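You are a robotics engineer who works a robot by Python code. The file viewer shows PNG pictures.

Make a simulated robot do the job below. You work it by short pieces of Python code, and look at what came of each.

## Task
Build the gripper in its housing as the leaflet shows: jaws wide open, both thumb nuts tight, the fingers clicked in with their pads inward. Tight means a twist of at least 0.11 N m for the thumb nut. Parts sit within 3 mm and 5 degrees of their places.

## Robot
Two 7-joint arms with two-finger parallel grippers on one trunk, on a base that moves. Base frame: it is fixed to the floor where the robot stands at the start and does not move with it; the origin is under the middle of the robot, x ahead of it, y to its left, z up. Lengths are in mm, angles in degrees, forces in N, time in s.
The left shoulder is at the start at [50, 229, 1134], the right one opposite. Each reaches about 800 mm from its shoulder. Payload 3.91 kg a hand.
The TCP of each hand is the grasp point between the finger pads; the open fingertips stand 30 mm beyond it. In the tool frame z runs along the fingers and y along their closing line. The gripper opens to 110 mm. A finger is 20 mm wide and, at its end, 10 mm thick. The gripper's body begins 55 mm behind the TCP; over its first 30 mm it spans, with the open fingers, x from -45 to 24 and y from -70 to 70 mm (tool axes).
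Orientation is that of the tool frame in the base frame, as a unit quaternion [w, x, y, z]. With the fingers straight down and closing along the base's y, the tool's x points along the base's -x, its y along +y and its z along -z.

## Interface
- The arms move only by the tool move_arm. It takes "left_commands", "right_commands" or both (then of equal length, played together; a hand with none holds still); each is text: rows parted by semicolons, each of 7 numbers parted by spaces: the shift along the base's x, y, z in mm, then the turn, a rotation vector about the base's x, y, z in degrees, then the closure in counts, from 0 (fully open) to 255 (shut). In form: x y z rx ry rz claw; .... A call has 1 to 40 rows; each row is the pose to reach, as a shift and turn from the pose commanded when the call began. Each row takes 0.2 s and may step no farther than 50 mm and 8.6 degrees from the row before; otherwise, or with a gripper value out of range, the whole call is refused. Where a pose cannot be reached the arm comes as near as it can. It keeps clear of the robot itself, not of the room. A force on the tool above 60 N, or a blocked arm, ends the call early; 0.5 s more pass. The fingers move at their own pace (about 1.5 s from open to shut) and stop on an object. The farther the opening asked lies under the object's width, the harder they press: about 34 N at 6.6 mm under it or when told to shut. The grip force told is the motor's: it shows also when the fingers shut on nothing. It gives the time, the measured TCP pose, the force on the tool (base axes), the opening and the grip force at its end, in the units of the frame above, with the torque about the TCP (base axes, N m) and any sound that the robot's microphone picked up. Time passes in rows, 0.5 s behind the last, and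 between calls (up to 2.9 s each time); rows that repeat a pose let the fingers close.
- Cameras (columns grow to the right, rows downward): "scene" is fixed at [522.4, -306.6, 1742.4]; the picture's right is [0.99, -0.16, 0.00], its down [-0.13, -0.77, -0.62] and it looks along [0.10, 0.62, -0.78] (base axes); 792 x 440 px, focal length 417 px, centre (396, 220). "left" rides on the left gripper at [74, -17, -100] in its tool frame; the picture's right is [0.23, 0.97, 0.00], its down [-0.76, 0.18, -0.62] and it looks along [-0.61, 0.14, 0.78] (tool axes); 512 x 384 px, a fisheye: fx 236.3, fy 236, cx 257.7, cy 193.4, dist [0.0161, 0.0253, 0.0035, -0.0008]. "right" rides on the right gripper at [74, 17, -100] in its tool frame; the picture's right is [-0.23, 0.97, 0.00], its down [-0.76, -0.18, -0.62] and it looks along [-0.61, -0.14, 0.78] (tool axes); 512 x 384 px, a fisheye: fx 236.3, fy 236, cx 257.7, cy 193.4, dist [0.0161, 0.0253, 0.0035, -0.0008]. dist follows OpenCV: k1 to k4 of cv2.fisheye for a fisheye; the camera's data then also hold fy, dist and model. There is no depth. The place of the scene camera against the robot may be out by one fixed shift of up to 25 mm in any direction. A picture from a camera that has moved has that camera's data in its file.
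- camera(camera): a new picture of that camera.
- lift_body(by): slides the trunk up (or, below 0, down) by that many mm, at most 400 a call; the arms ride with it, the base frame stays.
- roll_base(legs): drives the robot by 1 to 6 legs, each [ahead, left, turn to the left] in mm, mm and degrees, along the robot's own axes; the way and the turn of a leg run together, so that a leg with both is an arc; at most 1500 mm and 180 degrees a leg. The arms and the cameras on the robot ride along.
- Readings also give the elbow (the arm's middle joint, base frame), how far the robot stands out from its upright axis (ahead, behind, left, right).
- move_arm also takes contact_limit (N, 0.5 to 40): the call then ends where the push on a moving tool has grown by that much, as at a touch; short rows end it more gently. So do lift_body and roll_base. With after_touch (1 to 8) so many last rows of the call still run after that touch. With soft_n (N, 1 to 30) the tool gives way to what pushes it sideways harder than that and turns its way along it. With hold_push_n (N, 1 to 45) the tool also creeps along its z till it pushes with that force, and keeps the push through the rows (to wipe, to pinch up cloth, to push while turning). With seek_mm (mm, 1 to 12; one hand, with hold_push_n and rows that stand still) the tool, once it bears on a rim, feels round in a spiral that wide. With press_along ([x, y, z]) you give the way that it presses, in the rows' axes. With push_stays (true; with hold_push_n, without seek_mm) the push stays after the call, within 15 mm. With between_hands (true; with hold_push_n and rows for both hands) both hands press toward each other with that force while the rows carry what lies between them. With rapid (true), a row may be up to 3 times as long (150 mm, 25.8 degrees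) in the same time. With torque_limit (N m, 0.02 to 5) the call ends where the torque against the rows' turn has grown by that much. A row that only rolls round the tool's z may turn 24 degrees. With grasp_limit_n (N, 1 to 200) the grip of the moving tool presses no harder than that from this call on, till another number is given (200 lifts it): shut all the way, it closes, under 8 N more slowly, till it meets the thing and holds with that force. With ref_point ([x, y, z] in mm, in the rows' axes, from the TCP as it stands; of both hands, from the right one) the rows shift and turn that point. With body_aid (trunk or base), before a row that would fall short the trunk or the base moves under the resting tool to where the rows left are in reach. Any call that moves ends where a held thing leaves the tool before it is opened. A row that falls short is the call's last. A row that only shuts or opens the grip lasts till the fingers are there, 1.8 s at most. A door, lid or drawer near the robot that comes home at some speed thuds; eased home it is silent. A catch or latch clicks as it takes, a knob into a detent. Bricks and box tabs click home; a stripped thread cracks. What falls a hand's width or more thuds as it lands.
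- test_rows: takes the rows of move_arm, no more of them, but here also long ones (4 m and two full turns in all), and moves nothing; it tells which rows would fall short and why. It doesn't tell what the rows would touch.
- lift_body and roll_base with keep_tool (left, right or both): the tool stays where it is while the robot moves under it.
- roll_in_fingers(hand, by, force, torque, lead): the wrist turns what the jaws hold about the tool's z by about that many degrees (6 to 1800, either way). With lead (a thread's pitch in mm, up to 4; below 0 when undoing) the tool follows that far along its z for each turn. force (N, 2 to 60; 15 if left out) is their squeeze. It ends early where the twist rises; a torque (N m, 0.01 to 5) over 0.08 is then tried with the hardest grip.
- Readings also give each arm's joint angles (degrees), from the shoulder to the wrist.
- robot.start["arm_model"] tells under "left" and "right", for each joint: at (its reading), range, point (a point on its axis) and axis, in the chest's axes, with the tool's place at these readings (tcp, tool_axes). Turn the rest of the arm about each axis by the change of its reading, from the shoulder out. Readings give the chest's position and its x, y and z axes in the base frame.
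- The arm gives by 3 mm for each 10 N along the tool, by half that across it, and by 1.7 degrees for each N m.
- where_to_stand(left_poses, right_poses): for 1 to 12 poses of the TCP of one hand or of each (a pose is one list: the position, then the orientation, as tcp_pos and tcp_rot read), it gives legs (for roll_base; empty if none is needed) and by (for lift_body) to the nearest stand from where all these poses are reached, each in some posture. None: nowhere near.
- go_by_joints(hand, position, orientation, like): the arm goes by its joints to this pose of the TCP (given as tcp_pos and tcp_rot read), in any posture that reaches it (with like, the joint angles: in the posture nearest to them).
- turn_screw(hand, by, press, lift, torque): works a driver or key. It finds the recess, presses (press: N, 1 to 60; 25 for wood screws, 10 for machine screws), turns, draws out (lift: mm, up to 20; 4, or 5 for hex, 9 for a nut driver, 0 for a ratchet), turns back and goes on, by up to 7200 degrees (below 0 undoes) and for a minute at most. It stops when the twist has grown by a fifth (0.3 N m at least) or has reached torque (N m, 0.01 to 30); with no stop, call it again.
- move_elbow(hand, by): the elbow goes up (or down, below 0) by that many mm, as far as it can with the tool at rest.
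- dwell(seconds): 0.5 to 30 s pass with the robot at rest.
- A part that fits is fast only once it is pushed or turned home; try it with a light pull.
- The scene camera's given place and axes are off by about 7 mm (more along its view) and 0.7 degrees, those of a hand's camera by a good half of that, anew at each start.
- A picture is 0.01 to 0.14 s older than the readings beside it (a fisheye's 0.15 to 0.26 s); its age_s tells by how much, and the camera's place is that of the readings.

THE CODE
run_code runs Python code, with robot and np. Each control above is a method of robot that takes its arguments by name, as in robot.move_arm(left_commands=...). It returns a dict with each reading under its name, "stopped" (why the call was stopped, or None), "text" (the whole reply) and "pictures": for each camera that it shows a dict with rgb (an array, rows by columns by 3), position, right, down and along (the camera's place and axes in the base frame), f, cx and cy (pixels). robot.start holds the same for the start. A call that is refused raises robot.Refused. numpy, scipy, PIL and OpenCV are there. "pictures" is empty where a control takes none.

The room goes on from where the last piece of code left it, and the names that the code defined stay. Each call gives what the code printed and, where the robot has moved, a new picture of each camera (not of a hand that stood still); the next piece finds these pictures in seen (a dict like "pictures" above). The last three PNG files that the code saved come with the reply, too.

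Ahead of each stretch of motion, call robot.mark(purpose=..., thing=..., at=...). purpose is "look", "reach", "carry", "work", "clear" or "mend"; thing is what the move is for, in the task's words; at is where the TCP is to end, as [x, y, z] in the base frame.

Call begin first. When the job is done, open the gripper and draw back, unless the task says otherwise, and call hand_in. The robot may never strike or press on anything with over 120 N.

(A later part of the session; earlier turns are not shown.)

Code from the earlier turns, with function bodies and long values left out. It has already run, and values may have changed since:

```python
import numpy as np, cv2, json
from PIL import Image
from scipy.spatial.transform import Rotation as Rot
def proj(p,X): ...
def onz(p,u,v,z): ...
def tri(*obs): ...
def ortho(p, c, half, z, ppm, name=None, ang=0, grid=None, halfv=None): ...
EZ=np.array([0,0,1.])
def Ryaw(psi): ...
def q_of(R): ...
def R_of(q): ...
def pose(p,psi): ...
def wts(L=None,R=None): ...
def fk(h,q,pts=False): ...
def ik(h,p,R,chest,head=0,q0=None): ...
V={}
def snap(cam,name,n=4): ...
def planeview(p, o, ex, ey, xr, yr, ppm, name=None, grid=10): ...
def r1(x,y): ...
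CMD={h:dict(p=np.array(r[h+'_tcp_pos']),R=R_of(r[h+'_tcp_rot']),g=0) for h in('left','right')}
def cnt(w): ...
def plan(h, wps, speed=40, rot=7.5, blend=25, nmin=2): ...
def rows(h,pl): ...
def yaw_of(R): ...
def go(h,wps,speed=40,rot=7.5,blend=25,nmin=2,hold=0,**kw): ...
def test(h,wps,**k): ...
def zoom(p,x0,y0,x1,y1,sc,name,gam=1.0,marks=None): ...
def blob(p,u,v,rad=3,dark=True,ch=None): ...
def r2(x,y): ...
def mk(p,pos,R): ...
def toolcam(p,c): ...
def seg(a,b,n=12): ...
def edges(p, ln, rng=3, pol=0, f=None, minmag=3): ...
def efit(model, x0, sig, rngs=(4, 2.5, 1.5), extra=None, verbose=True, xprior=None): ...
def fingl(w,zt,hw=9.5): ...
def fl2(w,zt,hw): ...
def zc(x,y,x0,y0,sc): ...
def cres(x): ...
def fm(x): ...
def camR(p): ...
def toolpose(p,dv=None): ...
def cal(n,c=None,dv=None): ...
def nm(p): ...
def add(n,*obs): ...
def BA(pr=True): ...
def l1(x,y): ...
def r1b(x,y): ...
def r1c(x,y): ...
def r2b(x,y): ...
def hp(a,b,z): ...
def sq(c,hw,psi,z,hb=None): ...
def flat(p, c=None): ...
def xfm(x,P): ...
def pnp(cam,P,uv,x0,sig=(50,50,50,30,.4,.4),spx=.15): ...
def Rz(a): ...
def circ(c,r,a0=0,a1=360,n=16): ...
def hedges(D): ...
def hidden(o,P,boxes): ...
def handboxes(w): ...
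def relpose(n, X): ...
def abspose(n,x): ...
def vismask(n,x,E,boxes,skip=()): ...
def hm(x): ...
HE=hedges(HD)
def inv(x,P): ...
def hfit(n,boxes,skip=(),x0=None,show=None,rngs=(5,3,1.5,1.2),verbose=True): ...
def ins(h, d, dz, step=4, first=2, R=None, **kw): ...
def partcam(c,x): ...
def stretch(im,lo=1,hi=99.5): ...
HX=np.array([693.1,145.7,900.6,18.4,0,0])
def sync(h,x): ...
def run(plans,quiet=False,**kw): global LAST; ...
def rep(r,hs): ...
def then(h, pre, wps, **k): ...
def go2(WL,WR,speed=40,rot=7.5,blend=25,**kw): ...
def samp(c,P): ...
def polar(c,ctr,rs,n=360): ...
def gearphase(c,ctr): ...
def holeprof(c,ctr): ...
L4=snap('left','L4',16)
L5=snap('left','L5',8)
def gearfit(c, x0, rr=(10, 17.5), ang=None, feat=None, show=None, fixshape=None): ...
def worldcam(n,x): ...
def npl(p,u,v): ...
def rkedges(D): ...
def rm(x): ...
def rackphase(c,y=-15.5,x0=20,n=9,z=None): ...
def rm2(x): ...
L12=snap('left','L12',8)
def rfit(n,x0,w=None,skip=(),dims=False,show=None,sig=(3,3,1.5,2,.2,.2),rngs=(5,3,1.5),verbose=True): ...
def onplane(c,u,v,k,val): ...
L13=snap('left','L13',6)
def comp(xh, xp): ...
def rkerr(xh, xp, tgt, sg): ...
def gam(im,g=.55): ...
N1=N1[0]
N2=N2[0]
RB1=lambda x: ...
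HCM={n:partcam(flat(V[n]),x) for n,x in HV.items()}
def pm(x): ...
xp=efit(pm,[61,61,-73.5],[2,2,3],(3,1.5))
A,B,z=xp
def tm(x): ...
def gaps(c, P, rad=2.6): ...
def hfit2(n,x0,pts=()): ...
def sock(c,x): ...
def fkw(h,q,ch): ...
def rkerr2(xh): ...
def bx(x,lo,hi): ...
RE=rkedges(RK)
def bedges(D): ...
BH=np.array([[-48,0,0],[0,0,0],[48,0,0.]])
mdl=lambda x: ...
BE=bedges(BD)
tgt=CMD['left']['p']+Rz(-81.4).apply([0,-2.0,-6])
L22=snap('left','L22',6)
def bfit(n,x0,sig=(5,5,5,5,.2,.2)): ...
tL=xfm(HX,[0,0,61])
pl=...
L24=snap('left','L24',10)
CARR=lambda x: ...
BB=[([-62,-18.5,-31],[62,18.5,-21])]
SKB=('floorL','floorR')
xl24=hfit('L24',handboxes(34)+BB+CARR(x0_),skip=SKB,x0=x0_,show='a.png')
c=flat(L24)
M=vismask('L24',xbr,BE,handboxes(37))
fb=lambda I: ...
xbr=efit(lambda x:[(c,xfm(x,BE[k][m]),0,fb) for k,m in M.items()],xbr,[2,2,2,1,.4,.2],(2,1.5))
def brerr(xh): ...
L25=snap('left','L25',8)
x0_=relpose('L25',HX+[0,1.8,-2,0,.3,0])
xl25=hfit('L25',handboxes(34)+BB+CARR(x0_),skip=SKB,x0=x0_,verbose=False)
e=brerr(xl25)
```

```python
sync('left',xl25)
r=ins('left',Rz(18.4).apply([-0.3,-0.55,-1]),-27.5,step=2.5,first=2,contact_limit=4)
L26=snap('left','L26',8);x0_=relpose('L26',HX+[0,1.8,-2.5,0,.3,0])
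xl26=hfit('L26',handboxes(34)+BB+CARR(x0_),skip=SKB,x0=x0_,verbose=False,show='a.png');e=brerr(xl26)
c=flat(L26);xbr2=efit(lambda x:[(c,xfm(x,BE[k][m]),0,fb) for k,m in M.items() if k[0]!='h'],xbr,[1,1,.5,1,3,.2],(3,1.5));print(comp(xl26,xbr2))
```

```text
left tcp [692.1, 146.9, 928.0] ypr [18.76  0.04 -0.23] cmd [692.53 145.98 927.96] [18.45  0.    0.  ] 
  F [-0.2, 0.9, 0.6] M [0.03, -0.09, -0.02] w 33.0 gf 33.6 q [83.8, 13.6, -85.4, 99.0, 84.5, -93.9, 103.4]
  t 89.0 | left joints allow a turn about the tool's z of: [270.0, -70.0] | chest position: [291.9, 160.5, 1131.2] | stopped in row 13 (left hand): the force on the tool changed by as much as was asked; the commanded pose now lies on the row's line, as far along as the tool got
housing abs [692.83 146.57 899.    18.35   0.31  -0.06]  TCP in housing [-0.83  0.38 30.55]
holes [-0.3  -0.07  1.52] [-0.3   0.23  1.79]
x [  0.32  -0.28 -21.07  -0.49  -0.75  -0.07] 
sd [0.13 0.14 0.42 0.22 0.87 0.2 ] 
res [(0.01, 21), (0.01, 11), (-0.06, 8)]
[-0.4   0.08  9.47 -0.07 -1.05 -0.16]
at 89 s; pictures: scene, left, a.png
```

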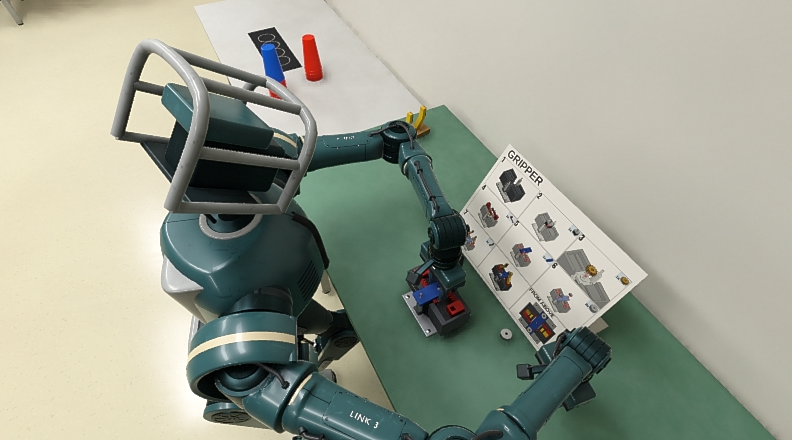

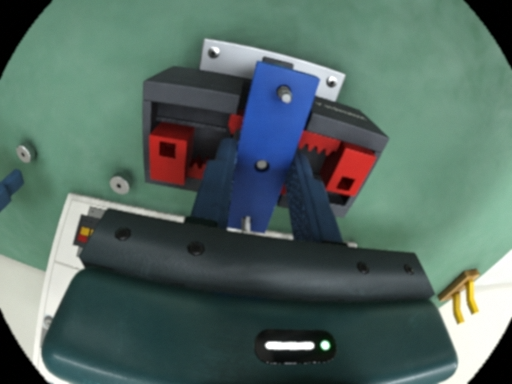

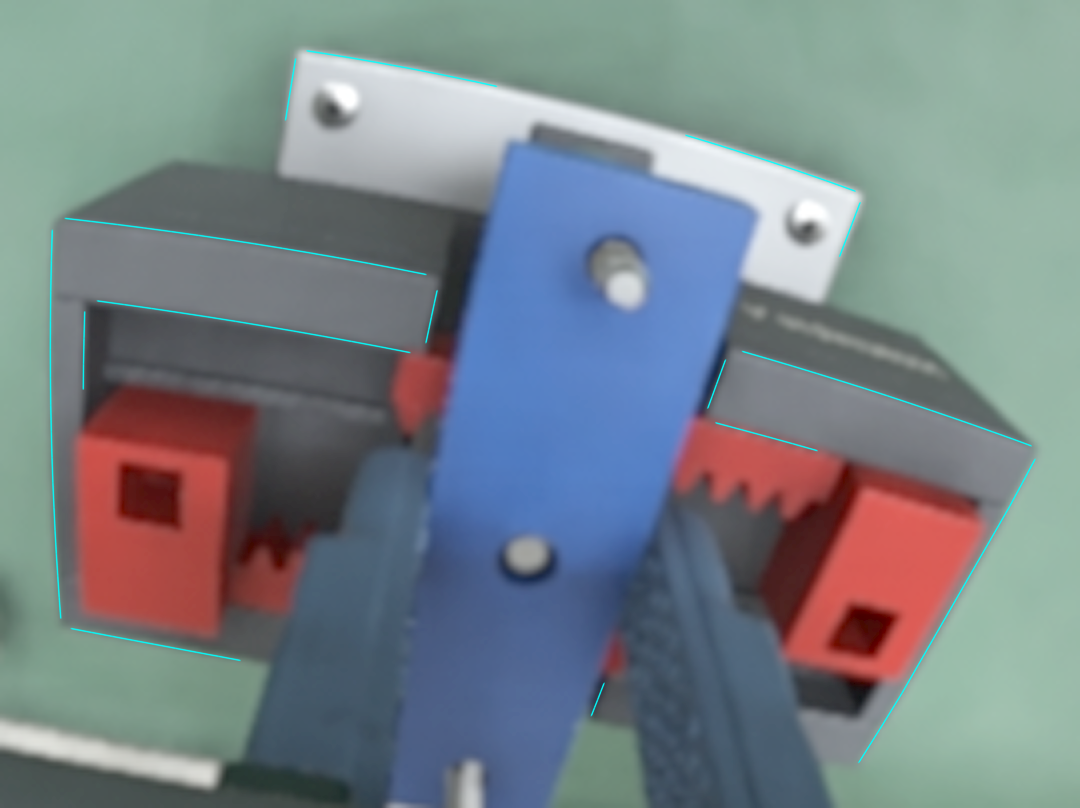

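```python
sync('left',xl26);c=CMD['left']
robot.mark(purpose="clear",thing="blue bridge",at=[693,146,990])
r=run({'left':then('left',[(c['p']-[0,0,.5],c['R'],cnt(42))],[(c['p']+[0,0,60],None,None)],speed=25)})
L27=snap('left','L27',8);x0_=relpose('L27',HX+[0,1.8,-2.5,0,.3,0])
BRB=lambda x:[bx(x,[-61,-18,0],[61,18,10])]
xl27=hfit('L27',handboxes(42)+BRB(x0_)+CARR(x0_),skip=SKB,x0=x0_,verbose=False);hc=partcam(flat(L27),xl27)
xB=efit(lambda x:[(hc,xfm(x,BE[k]),0,fb) for k in('sl','sr','ef','eb')],[0,0,9,0,0,0],[1,1,2,1,1,.3],(3,1.5))
for X in([-.4,58,9.7,-90,0,0],[.4,-58.6,9.7,90,0,0]):
    efit(lambda x:[(hc,xfm(x,RE[k])) for k in('cb','cf','ci','co','s1','s2','s3','s4')],X,[1,2,.3,.5,.1,.1],(3,1.5))
zoom(L4,395,130,485,245,10,'a.png')
zoom(L12,10,140,145,275,8,'b.png')
Image.fromarray(np.hstack([zoom(L5,420,85,505,185,8,None),zoom(L13,0,165,125,305,8,None)[:800]])).save('c.png')
```

```text
left tcp [692.2, 147.5, 987.6] ypr [18.76  0.04 -0.23] cmd [692.19 145.8  991.15] [18.45  0.    0.  ] 
  F [-0.5, 0.2, 0.1] M [-0.03, -0.01, 0.03] w 42.1 gf 0.0 q [88.8, 13.1, -80.3, 98.7, 90.2, -99.4, 104.0]
  t 90.8 | left joints allow a turn about the tool's z of: [270.0, -60.0] | chest position: [292.0, 160.5, 1131.2]
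housing abs [691.8  146.15 899.31  18.3    0.41  -0.04]  TCP in housing [-1.19  1.45 89.09]
x [-0.32  0.16  9.88  0.25 -0.33 -0.  ] 
sd [0.17 0.09 0.57 0.13 0.48 0.29] 
res [(-0.01, 24), (0.09, 24), (-0.02, 7), (0.05, 8)]
x [ -0.69  58.3    9.95 -90.01   0.01   0.02] 
sd [0.15 0.16 0.29 0.36 0.1  0.1 ] 
res [(0.2, 12), (-0.11, 12), (0.61, 12), (-0.29, 12), (0.26, 4), (-0.19, 4), (-0.19, 4), (0.26, 4)]
x [  0.36 -59.23   9.97  89.76   0.01  -0.04] 
sd [0.16 0.11 0.29 0.36 0.1  0.1 ] 
res [(0.2, 12), (-0.31, 12), (0.3, 12), (-0.4, 12), (0.05, 4), (-0.1, 4), (-0.3, 4), (0.25, 4)]
at 91 s; pictures: scene, left, a.png, b.png, c.png
```

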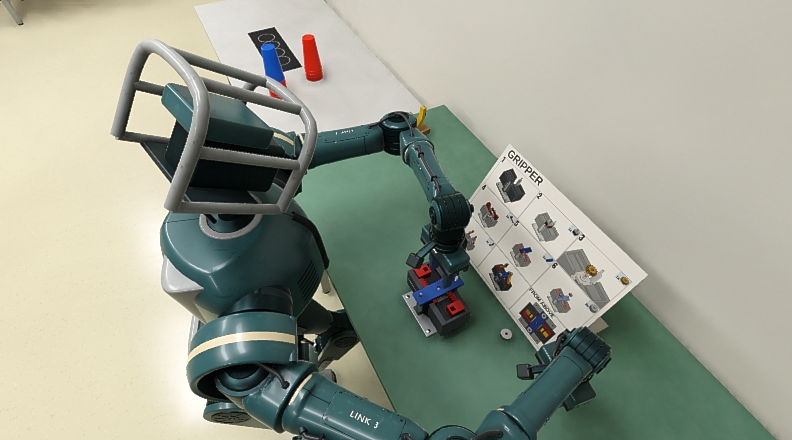

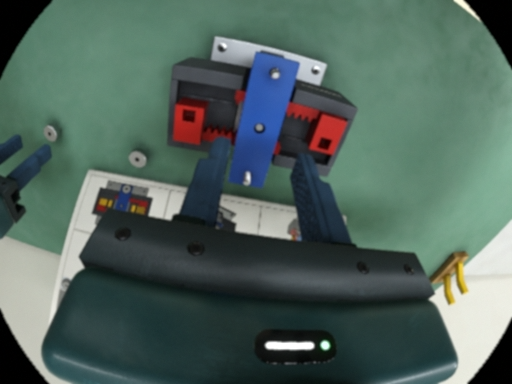

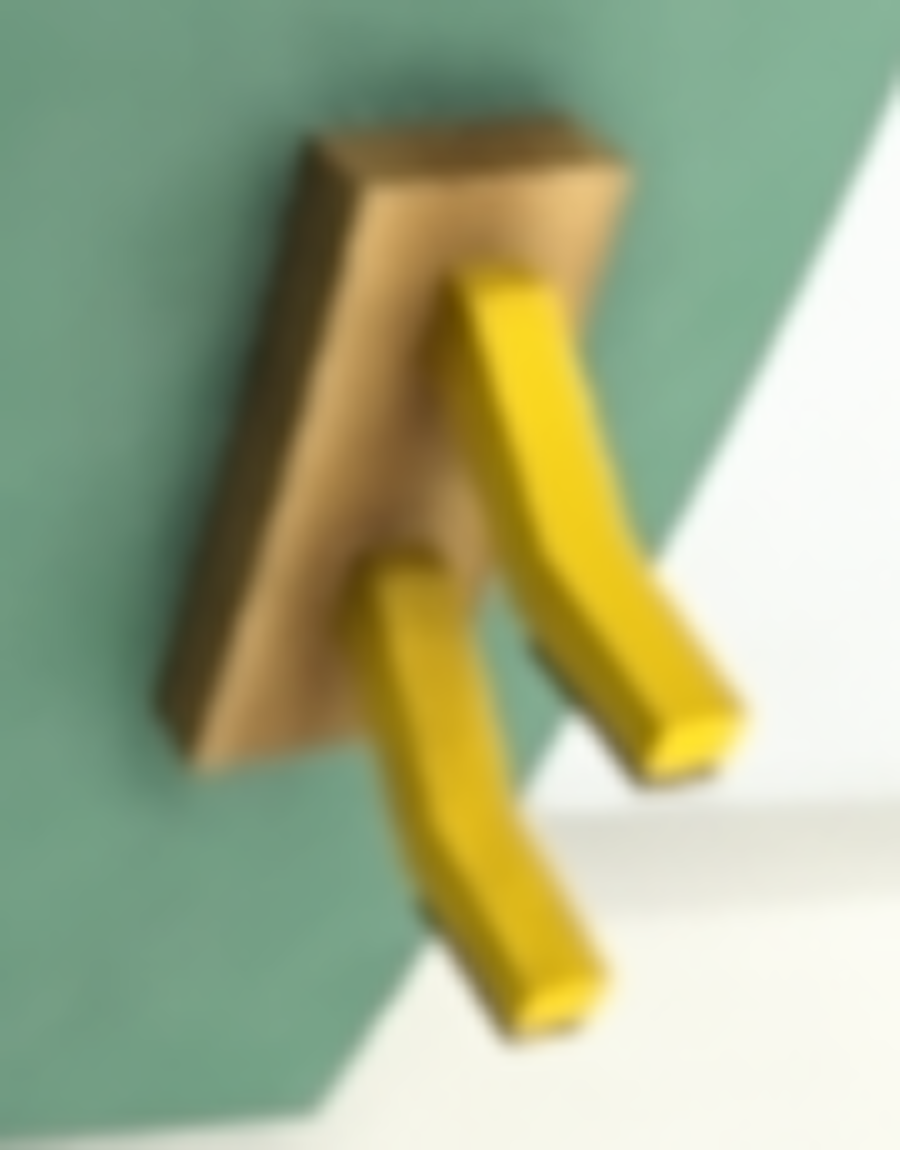

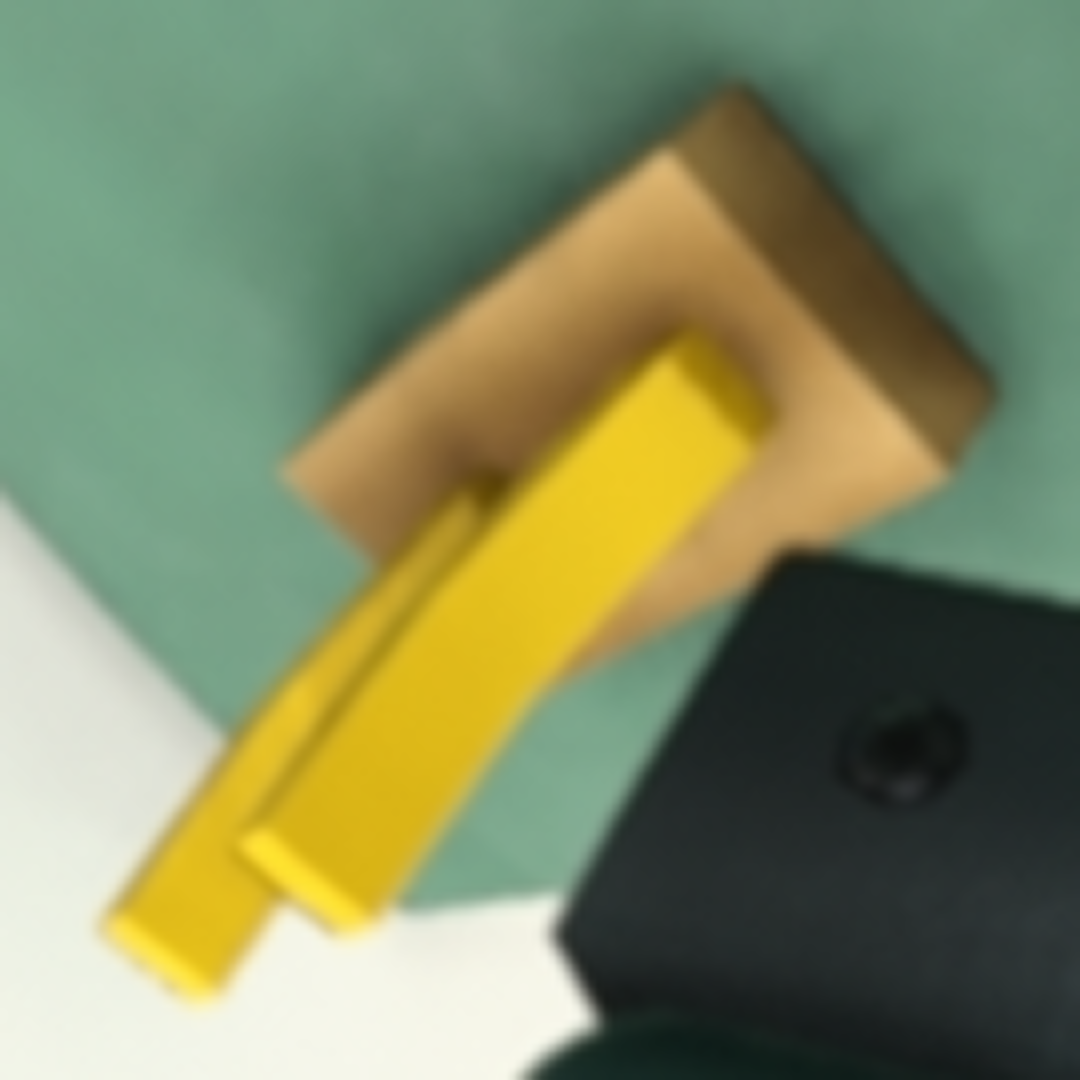

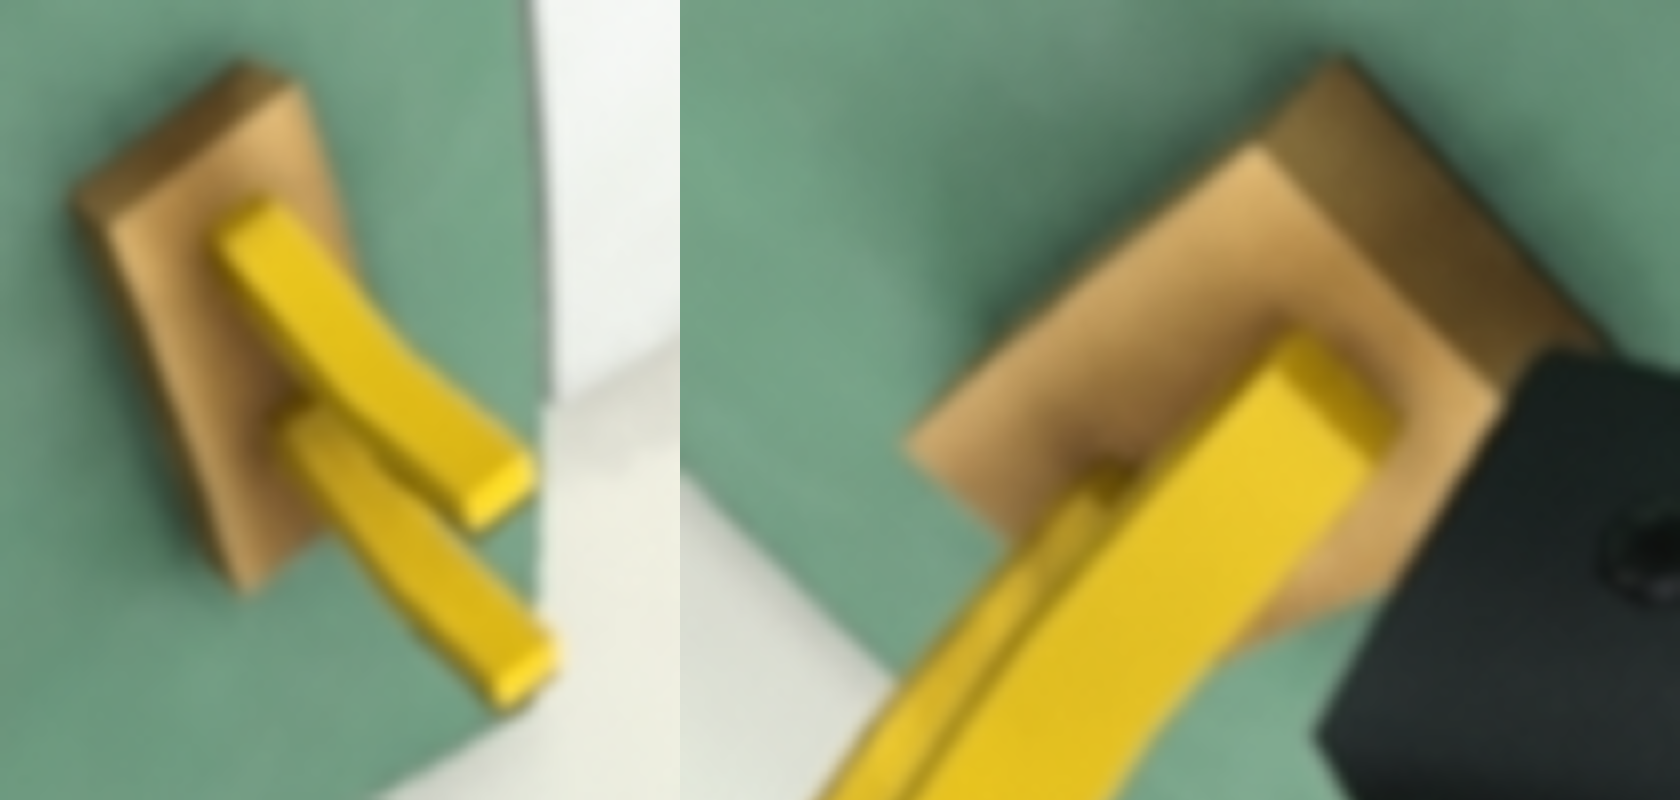

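```python
cL4,cL5,cL12,cL13,cS=cal('L4'),cal('L5'),cal('L12'),cal('L13'),cal('S0')
o4=lambda x,y:(cL4,*zc(x,y,395,130,10));o12=lambda x,y:(cL12,*zc(x,y,10,140,8));o5=lambda x,y:(cL5,*zc(x,y,420,85,8));o13=lambda x,y:(cL13,*zc(x-680,y,0,165,8));oS=lambda x,y:(cS,335+x/6,90+y/6)
FPT={}
for n,o in dict(hNR=(o4(362,183),o12(668,148),o5(108,226),o13(1255,143),oS(407,313)),hNL=(o4(636,162),o12(952,474),o5(302,86),oS(349,263)),hFR=(o4(190,777),o12(277,470),o5(247,598),o13(900,445),oS(571,232)),
  botNR=(o4(308,133),o12(738,78),o5(73,192),o13(1338,52),oS(409,337)),
  f1baseR=(o4(452,262),o12(695,326),o13(1300,325)),f1baseL=(o4(530,264),o12(776,408),o13(1405,420)),f1kneeR=(o12(668,358),o13(1272,362),o5(222,243)),
  f1topR=(o4(662,715),o12(255,828),o5(466,505)),f1topL=(o4(746,706),o12(378,918),o5(525,452)),f2topR=(o4(530,985),o12(117,912),o5(494,685)),f2topL=(o4(608,970),o12(222,987),o5(553,636))).items():
    FPT[n]=tri(*o)[0];print(n,*tri(*o))
d=FPT['hFR']-FPT['hNR'];fpsi=np.degrees(np.arctan2(d[1],d[0]));print(fpsi)
O1=(FPT['f1baseR']+FPT['f1baseL'])/2;XF=np.r_[O1,fpsi,0,0]
for n in FPT: print(n,inv(XF,FPT[n]))
ims=[planeview(partcam(c,XF),[0,-8.5,0],[1,0,0],[0,0,-1],(-30,110),(-110,25),5,None,10) for c in(cS,cL4,cal('L3'),cal('L26'))]
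Image.fromarray(np.vstack([np.hstack(ims[:2]),np.hstack(ims[2:])])).save('a.png')
```

```text
hNR [715.18 742.5  840.39] [1.17, 1.22, 1.97, 0.9, 0.69]
hNL [689.4  789.89 842.59] [1.79, 1.02, 1.32, 1.82]
hFR [821.2  798.66 840.7 ] [2.31, 1.1, 1.54, 1.7, 1.87]
botNR [715.67 743.7  822.86] [1.6, 0.86, 0.7, 1.03, 0.96]
f1baseR [718.46 766.65 843.89] [0.93, 0.88, 1.72]
f1baseL [711.88 781.73 842.89] [2.33, 1.01, 2.18]
f1kneeR [722.16 768.96 846.06] [1.79, 0.53, 1.27]
f1topR [744.86 778.12 919.38] [0.52, 1.21, 1.61]
f1topL [737.56 794.24 918.26] [1.28, 1.01, 1.97]
f2topR [794.31 804.19 918.9 ] [0.87, 1.47, 2.28]
f2topL [787.1  820.37 917.87] [1.24, 1.02, 1.98]
27.912046646432326
hNR [-14.82 -28.01  -3.  ]
hNL [-15.42  25.94  -0.8 ]
hFR [105.15 -28.01  -2.69]
botNR [-13.83 -27.18 -20.53]
f1baseR [-0.63 -8.2   0.5 ]
f1baseL [ 0.63  8.2  -0.5 ]
f1kneeR [ 3.73 -7.89  2.67]
f1topR [ 28.07 -10.43  75.99]
f1topL [29.17  7.23 74.87]
f2topR [ 83.98 -10.54  75.51]
f2topL [85.18  7.13 74.48]
at 91 s; pictures: a.png
```

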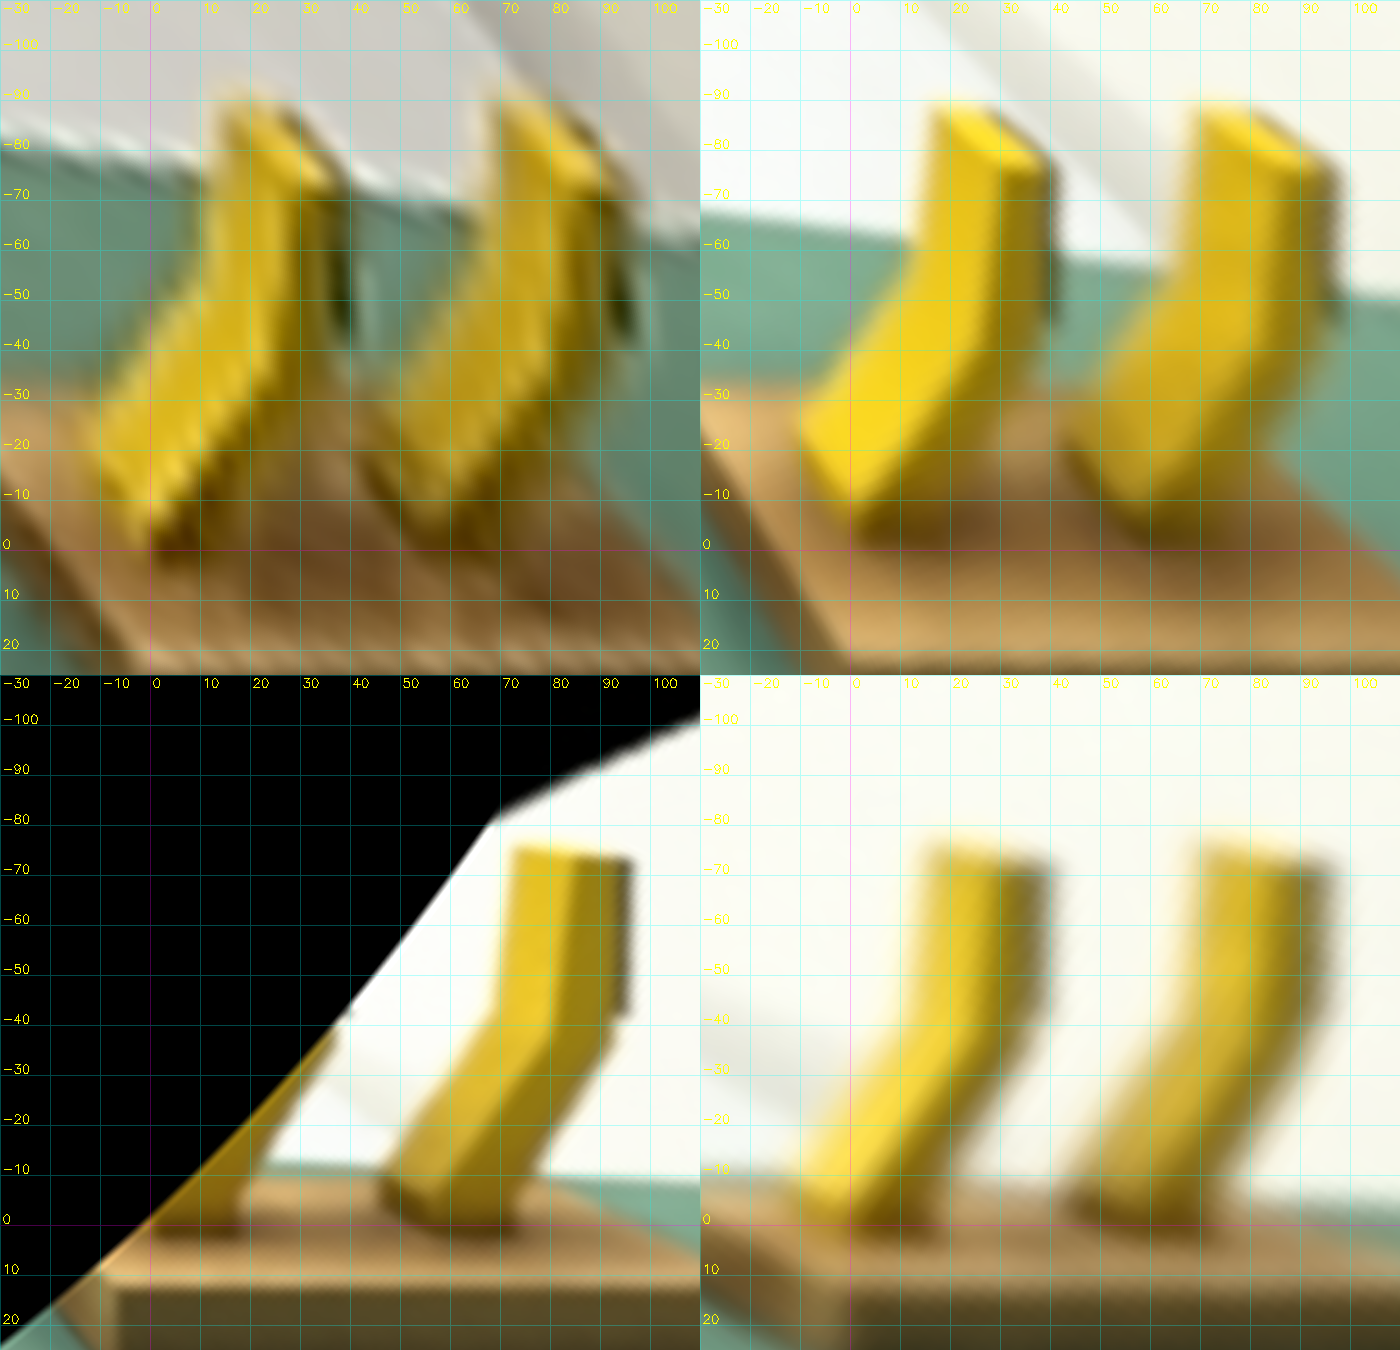

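```python
R22=snap('right','R22',12);c=flat(R22);zt=837.5-toolpose(R22)[0][2];print(zt)
nc=onz(c,*blob(R22,261.5,139.5,5)[1:],zt);print(nc)
xn=efit(lambda x:[(c,circ([x[0],x[1],zt],x[2],-100,100,24)),(c,circ([x[0],x[1],zt],x[2],110,250,16)),(c,circ([x[0],x[1],zt],x[3]))],[nc[0],nc[1],12.5,3],[1,1,2,1],(3,1.5))
a=zoom(R22,236,112,288,164,12,None,.7);b=zoom(R22,409,82,461,134,12,None,.7)
cw=cal('R22');v=N1-cw['position'];v[2]=0;v/=np.linalg.norm(v)
d=gam(planeview(cw,N1-12.5*v,np.cross(v,EZ),-EZ,(-20,20),(-20,25),15.6,None,5),.7)
cw=worldcam('L26',xl26);v=N2-cw['position'];v[2]=0;v/=np.linalg.norm(v)
e=gam(planeview(cw,N2-12.5*v,np.cross(v,EZ),-EZ,(-20,20),(-20,25),15.6,None,5),.7)
Image.fromarray(np.vstack([np.hstack([a,b]),np.hstack([d[:,:624],e[:,:624]])])).save('a.png')
hc=HCM['R21'];ims=[]
for n,a_ in(('R21',-48),('R10',48),('R10',-48),('R9',-48)):
    hc=HCM[n];v=np.array([a_,0,0])-hc['position'];v[2]=0;v/=np.linalg.norm(v)
    ims.append(planeview(hc,np.array([a_,0,0])-2.7*v,np.cross(v,EZ),-EZ,(-7,7),(-30,5),22,None,5))
Image.fromarray(np.hstack(ims)).save('b.png')
```

```text
-63.97039760606481
[ -0.17   0.54 -63.97]
x [-0.36  0.63 12.37  3.11] 
sd [0.09 0.09 0.08 0.11] 
res [(0.14, 24), (-0.33, 16), (0.04, 16)]
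at 91 s; pictures: a.png, b.png
```

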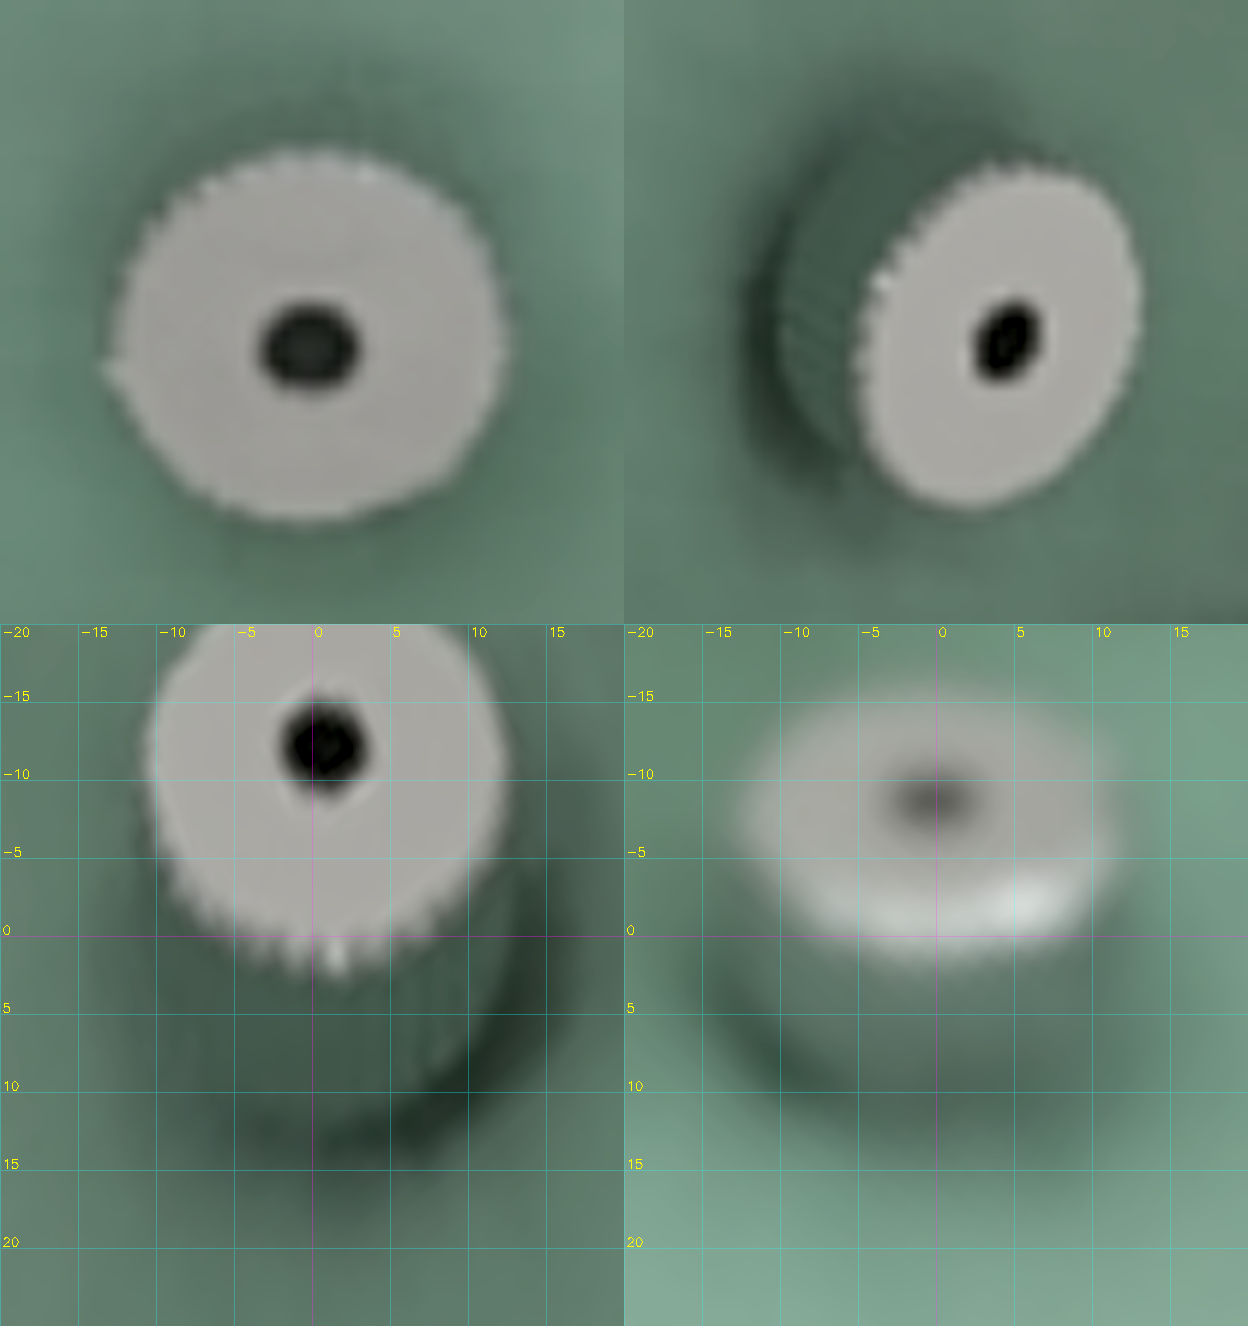

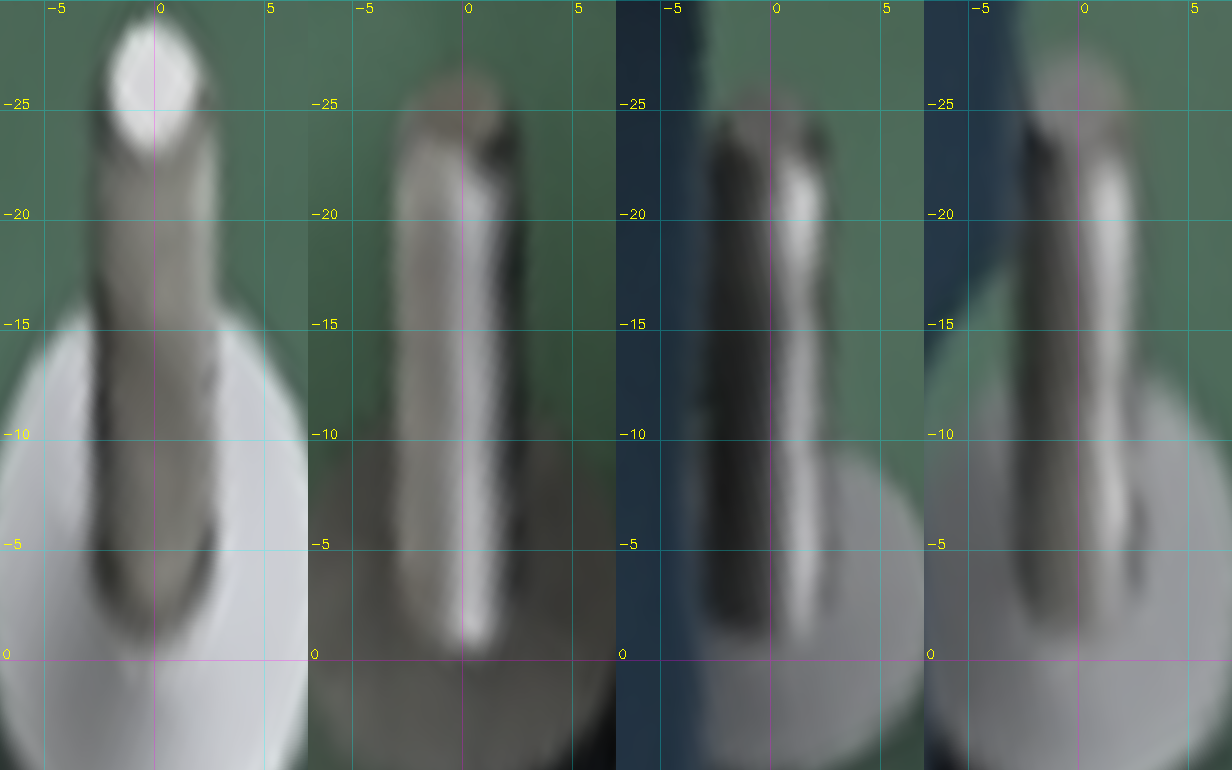

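```python
F1=xfm(XF,[17,-1.3,0])+[-0.3,-1.5,0];print(F1)
WL=[([F1[0]-8,F1[1]-70,1000],-140,44),([F1[0],F1[1],1000],-152,44),([F1[0],F1[1],968],-152,44)]
test('left',WL+[([F1[0],F1[1],880],-152,44),([F1[0],F1[1],990],-152,44),(xfm(HX,[0,-51,90]),-71.6,None),(xfm(HX,[0,-51,45]),-71.6,None)],speed=70,rot=15)
robot.mark(purpose="reach",thing="first thumb nut",at=[866,-105,857])
tR=CMD['right']['p']+Rz(10).apply([xn[0],xn[1],-43.5])
pL=plan('left',WL,40,8,20);pR=plan('right',[(tR,None,38)],12);pR=pR+[pR[-1]]*(len(pL)-len(pR))
r=run({'left':pL,'right':pR})
L28=snap('left','L28',10);R23=snap('right','R23',8)
def nfit(n,x0,rn=12.37,zs=3,show=None,held=False):
    c=flat(V[n]);x0=np.array(x0,float);x0=onz(c,*blob(V[n],*proj(c,x0),7.5)[1:],x0[2])
    arcs=((-50,50),(130,230)) if held else ((-100,100),(110,250))
    mdl=lambda x:[(c,circ(x[:3],rn,*arcs[0],24)),(c,circ(x[:3],rn,*arcs[1],16)),(c,circ(x[:3],x[3]))]
    x=efit(mdl,np.r_[x0,3.1],[2,2,zs,.5],(3,2,1.2))
    if show: u=proj(c,x[:3]).astype(int);zoom(c,u[0]-45,u[1]-45,u[0]+45,u[1]+40,11,show,.7,[e[1] for e in mdl(x)])
    return x[:3]
xn=nfit('R23',[0,0,-20],show='a.png')
```

```text
[730.5  779.5  843.39]
every row is in reach
left tcp [730.4, 781.6, 966.6] ypr [-151.98   -0.08   -0.14] cmd [730.5 779.5 968. ] [-152.    0.    0.] 
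  F [0.2, 0.2, 0.5] M [0.03, 0.0, 0.01] w 42.1 gf 0.0 q [83.3, 73.0, -74.6, 57.9, 83.4, -96.7, -167.9]
right tcp [863.9, -105.5, 855.7] ypr [ 9.87  0.01 -0.11] cmd [ 865.51 -104.63  856.5 ] [10.  0.  0.] 
  F [0.0, -0.4, 0.2] M [0.0, -0.01, 0.0] w 37.4 gf 0.0 q [87.5, 36.3, -102.7, 66.9, -86.3, 76.4, -159.2]
  t 96.3 | left joints allow a turn about the tool's z of: [0.0, -340.0] | right joints allow a turn about the tool's z of: [330.0, -10.0] | chest position: [291.9, 160.5, 1131.3]
x [  1.8    0.05 -21.9    3.14] 
sd [0.49 0.11 0.69 0.09] 
res [(0.01, 24), (-0.07, 8), (-0.0, 16)]
at 96 s; pictures: scene, right, left, a.png
```

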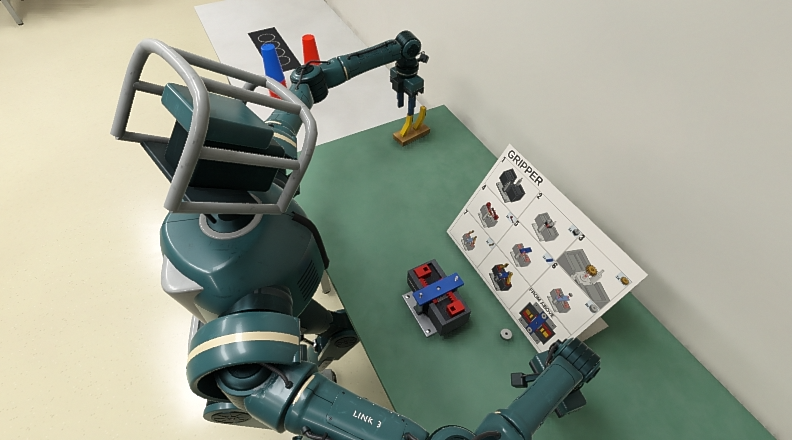

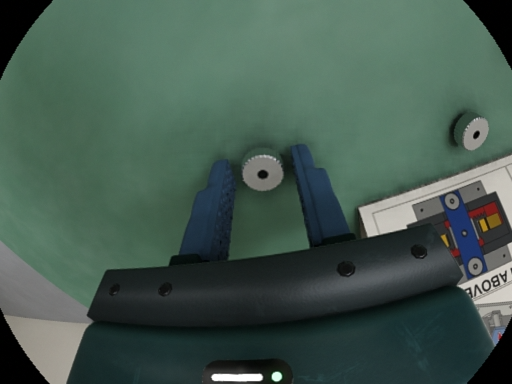

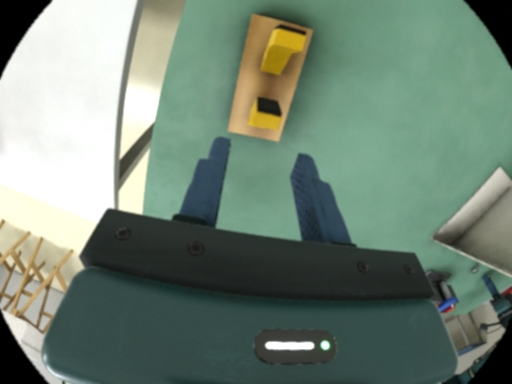

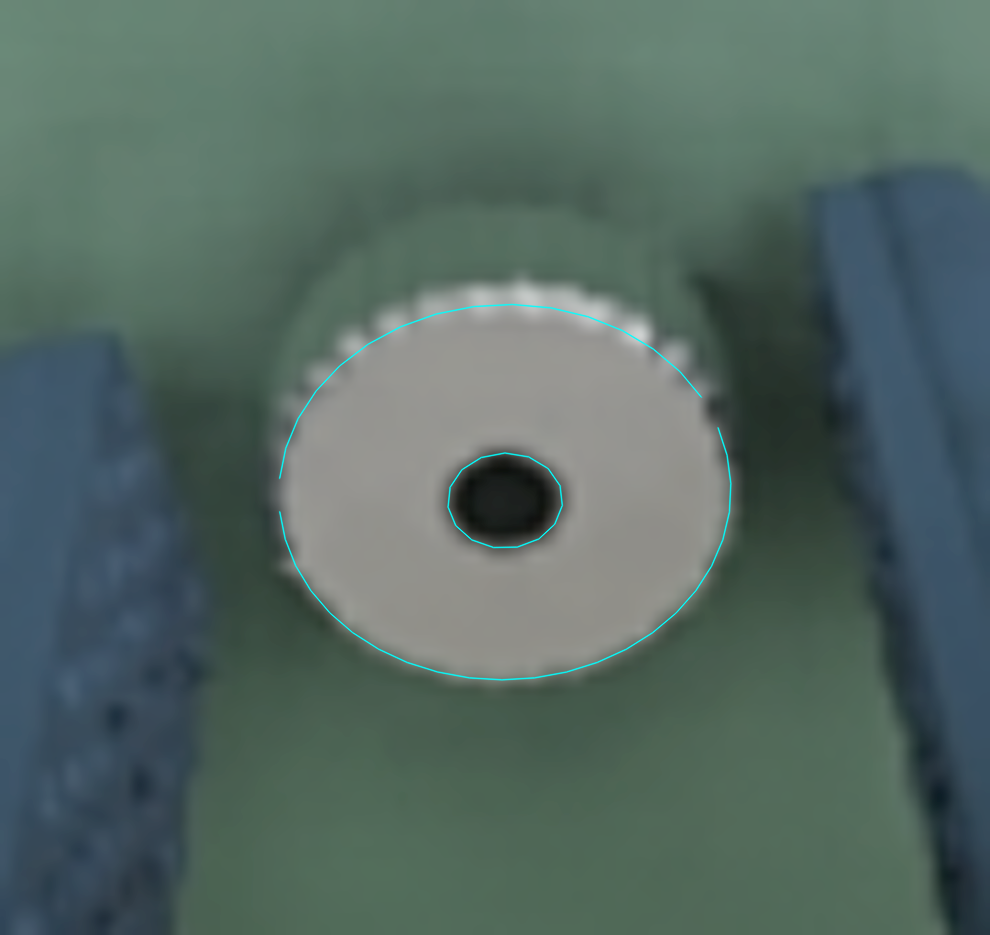

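```python
D12=np.linalg.norm(N1-N2);print(D12)
def twonut(n,u2,u1):
    c=flat(V[n]);T,Rt=toolpose(V[n]);U=Rot.from_euler('ZYX',np.r_[0,yaw_of(Rt)[1:]],degrees=True);cu=mk(c,U.apply(c['position']),U*camR(c))
    a=onz(cu,*blob(V[n],*u2,7)[1:],-20);b=onz(cu,*blob(V[n],*u1,5)[1:],-20);k=D12/np.linalg.norm(a-b);o=cu['position'];return U.inv().apply(o+(a-o)*k)
print(twonut('R22',(261.5,139.5),(440.5,109.5)),twonut('R23',(262.5,174),(476,134)))
c=CMD['right'];p0=c['p']+Rz(10).apply([1.2,0,-1.2])
r=run({'right':[(p0,c['R'],c['g'])]*2})
R24=snap('right','R24',8);xn=nfit('R24',[0,0,-20]);print(twonut('R24',proj(flat(R24),xn),(477,134)))
```

```text
151.22101479667336
[ -0.37   0.56 -63.55] [  0.43   0.28 -19.84]
right tcp [866.2, -105.3, 854.9] ypr [ 9.87  0.01 -0.11] cmd [ 866.69 -104.43  855.3 ] [10.  0.  0.] 
  F [-0.1, 0.0, 0.7] M [0.02, 0.0, 0.02] w 37.4 gf 0.0 q [87.4, 35.9, -102.7, 66.4, -86.3, 76.3, -159.4]
  t 96.8 | right joints allow a turn about the tool's z of: [330.0, -10.0] | chest position: [292.0, 160.5, 1131.3]
x [  1.58   0.17 -21.44   3.17] 
sd [0.49 0.12 0.68 0.09] 
res [(0.02, 24), (-0.36, 10), (0.02, 16)]
[  0.75   0.36 -20.18]
at 97 s; pictures: scene
```

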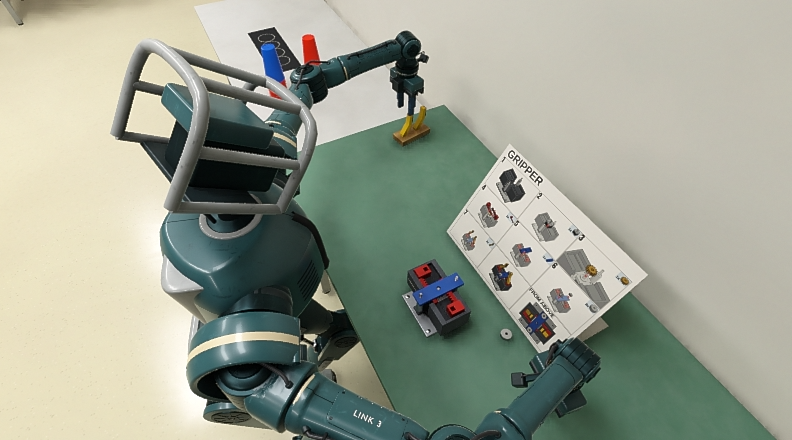

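```python
c=CMD['right'];r=run({'right':[(c['p'],c['R'],cnt(16))]})
R25=snap('right','R25',8);xn0=twonut('R25',proj(flat(R25),xn),(477,134));print(xn0)
tR=xfm(HX,[47.4,0,66])
robot.mark(purpose="carry",thing="first thumb nut",at=xfm(HX,[48,0,50]).round(1).tolist())
r=go('right',[(c['p']+[-3,0,50],None,None),(c['p']+[-35,50,130],None,None),(tR+[3,-8,28],None,None),(tR+[0,0,15],None,None),(tR,None,None)],speed=35,blend=20,hold=1)
R26=snap('right','R26',10);xn=nfit('R26',xn0,held=True,show='b.png',zs=.3)
NB=[([-13,-14,-36],[15,14,-18])];x0_=relpose('R26',HX)
x26=hfit('R26',handboxes(25)+NB+BRB(x0_)+CARR(x0_),skip=SKB,show='a.png');print(inv(x26,xn-[0,0,14]))
```

```text
right tcp [866.2, -105.3, 854.9] ypr [ 9.87  0.01 -0.11] cmd [ 866.69 -104.43  855.3 ] [10.  0.  0.] 
  F [0.5, -0.3, 0.6] M [-0.01, -0.01, 0.0] w 24.8 gf 29.6 q [87.4, 35.9, -102.7, 66.4, -86.3, 76.3, -159.4]
  t 97.6 | left_mean force: [-0.04, 0.14, -0.01] | right_mean force: [0.23, -0.03, -0.04] | right joints allow a turn about the tool's z of: [330.0, -10.0] | chest position: [292.0, 160.5, 1131.3]
[ -0.44  -0.04 -19.25]
right tcp [737.1, 161.2, 965.9] ypr [ 9.87  0.01 -0.11] cmd [738.08 160.66 966.6 ] [10.  0.  0.] 
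  F [0.8, -0.5, -0.8] M [0.0, 0.01, 0.03] w 24.8 gf 29.1 q [99.5, 13.9, -97.6, 90.5, -80.7, 84.9, -114.1]
  t 100.9 | right joints allow a turn about the tool's z of: [310.0, -50.0] | chest position: [291.2, 158.5, 1132.6]
x [ -0.59  -0.05 -19.22   3.15] 
sd [0.22 0.11 0.28 0.09] 
res [(0.1, 20), (-0.82, 9), (-0.05, 16)]
x [-45.6   -6.65 -66.87   8.76  -0.02   0.24] 
sd [0.06 0.14 0.17 0.07 0.13 0.16] 
res [(0.1, 13), (-0.01, 14), (0.12, 12), (-0.77, 5), (0.44, 3), (-0.38, 9), (-0.18, 3), (-0.4, 10), (0.21, 13), (0.02, 11), (None, 0), (None, 0), (-0.09, 4), (0.18, 6)]
['endL', 'outFL', 'inFL', 'outNL', 'inNL', 'endR', 'iendR', 'outFR', 'outNR', 'inNR', 'plNL', 'plLN', 'plNR', 'plRN']
housing abs [693.61 147.04 900.16  18.42   0.03   0.14]  TCP in housing [46.11 -0.09 66.85]
[45.51 -0.18 33.62]
at 101 s; pictures: scene, right, b.png, a.png
```

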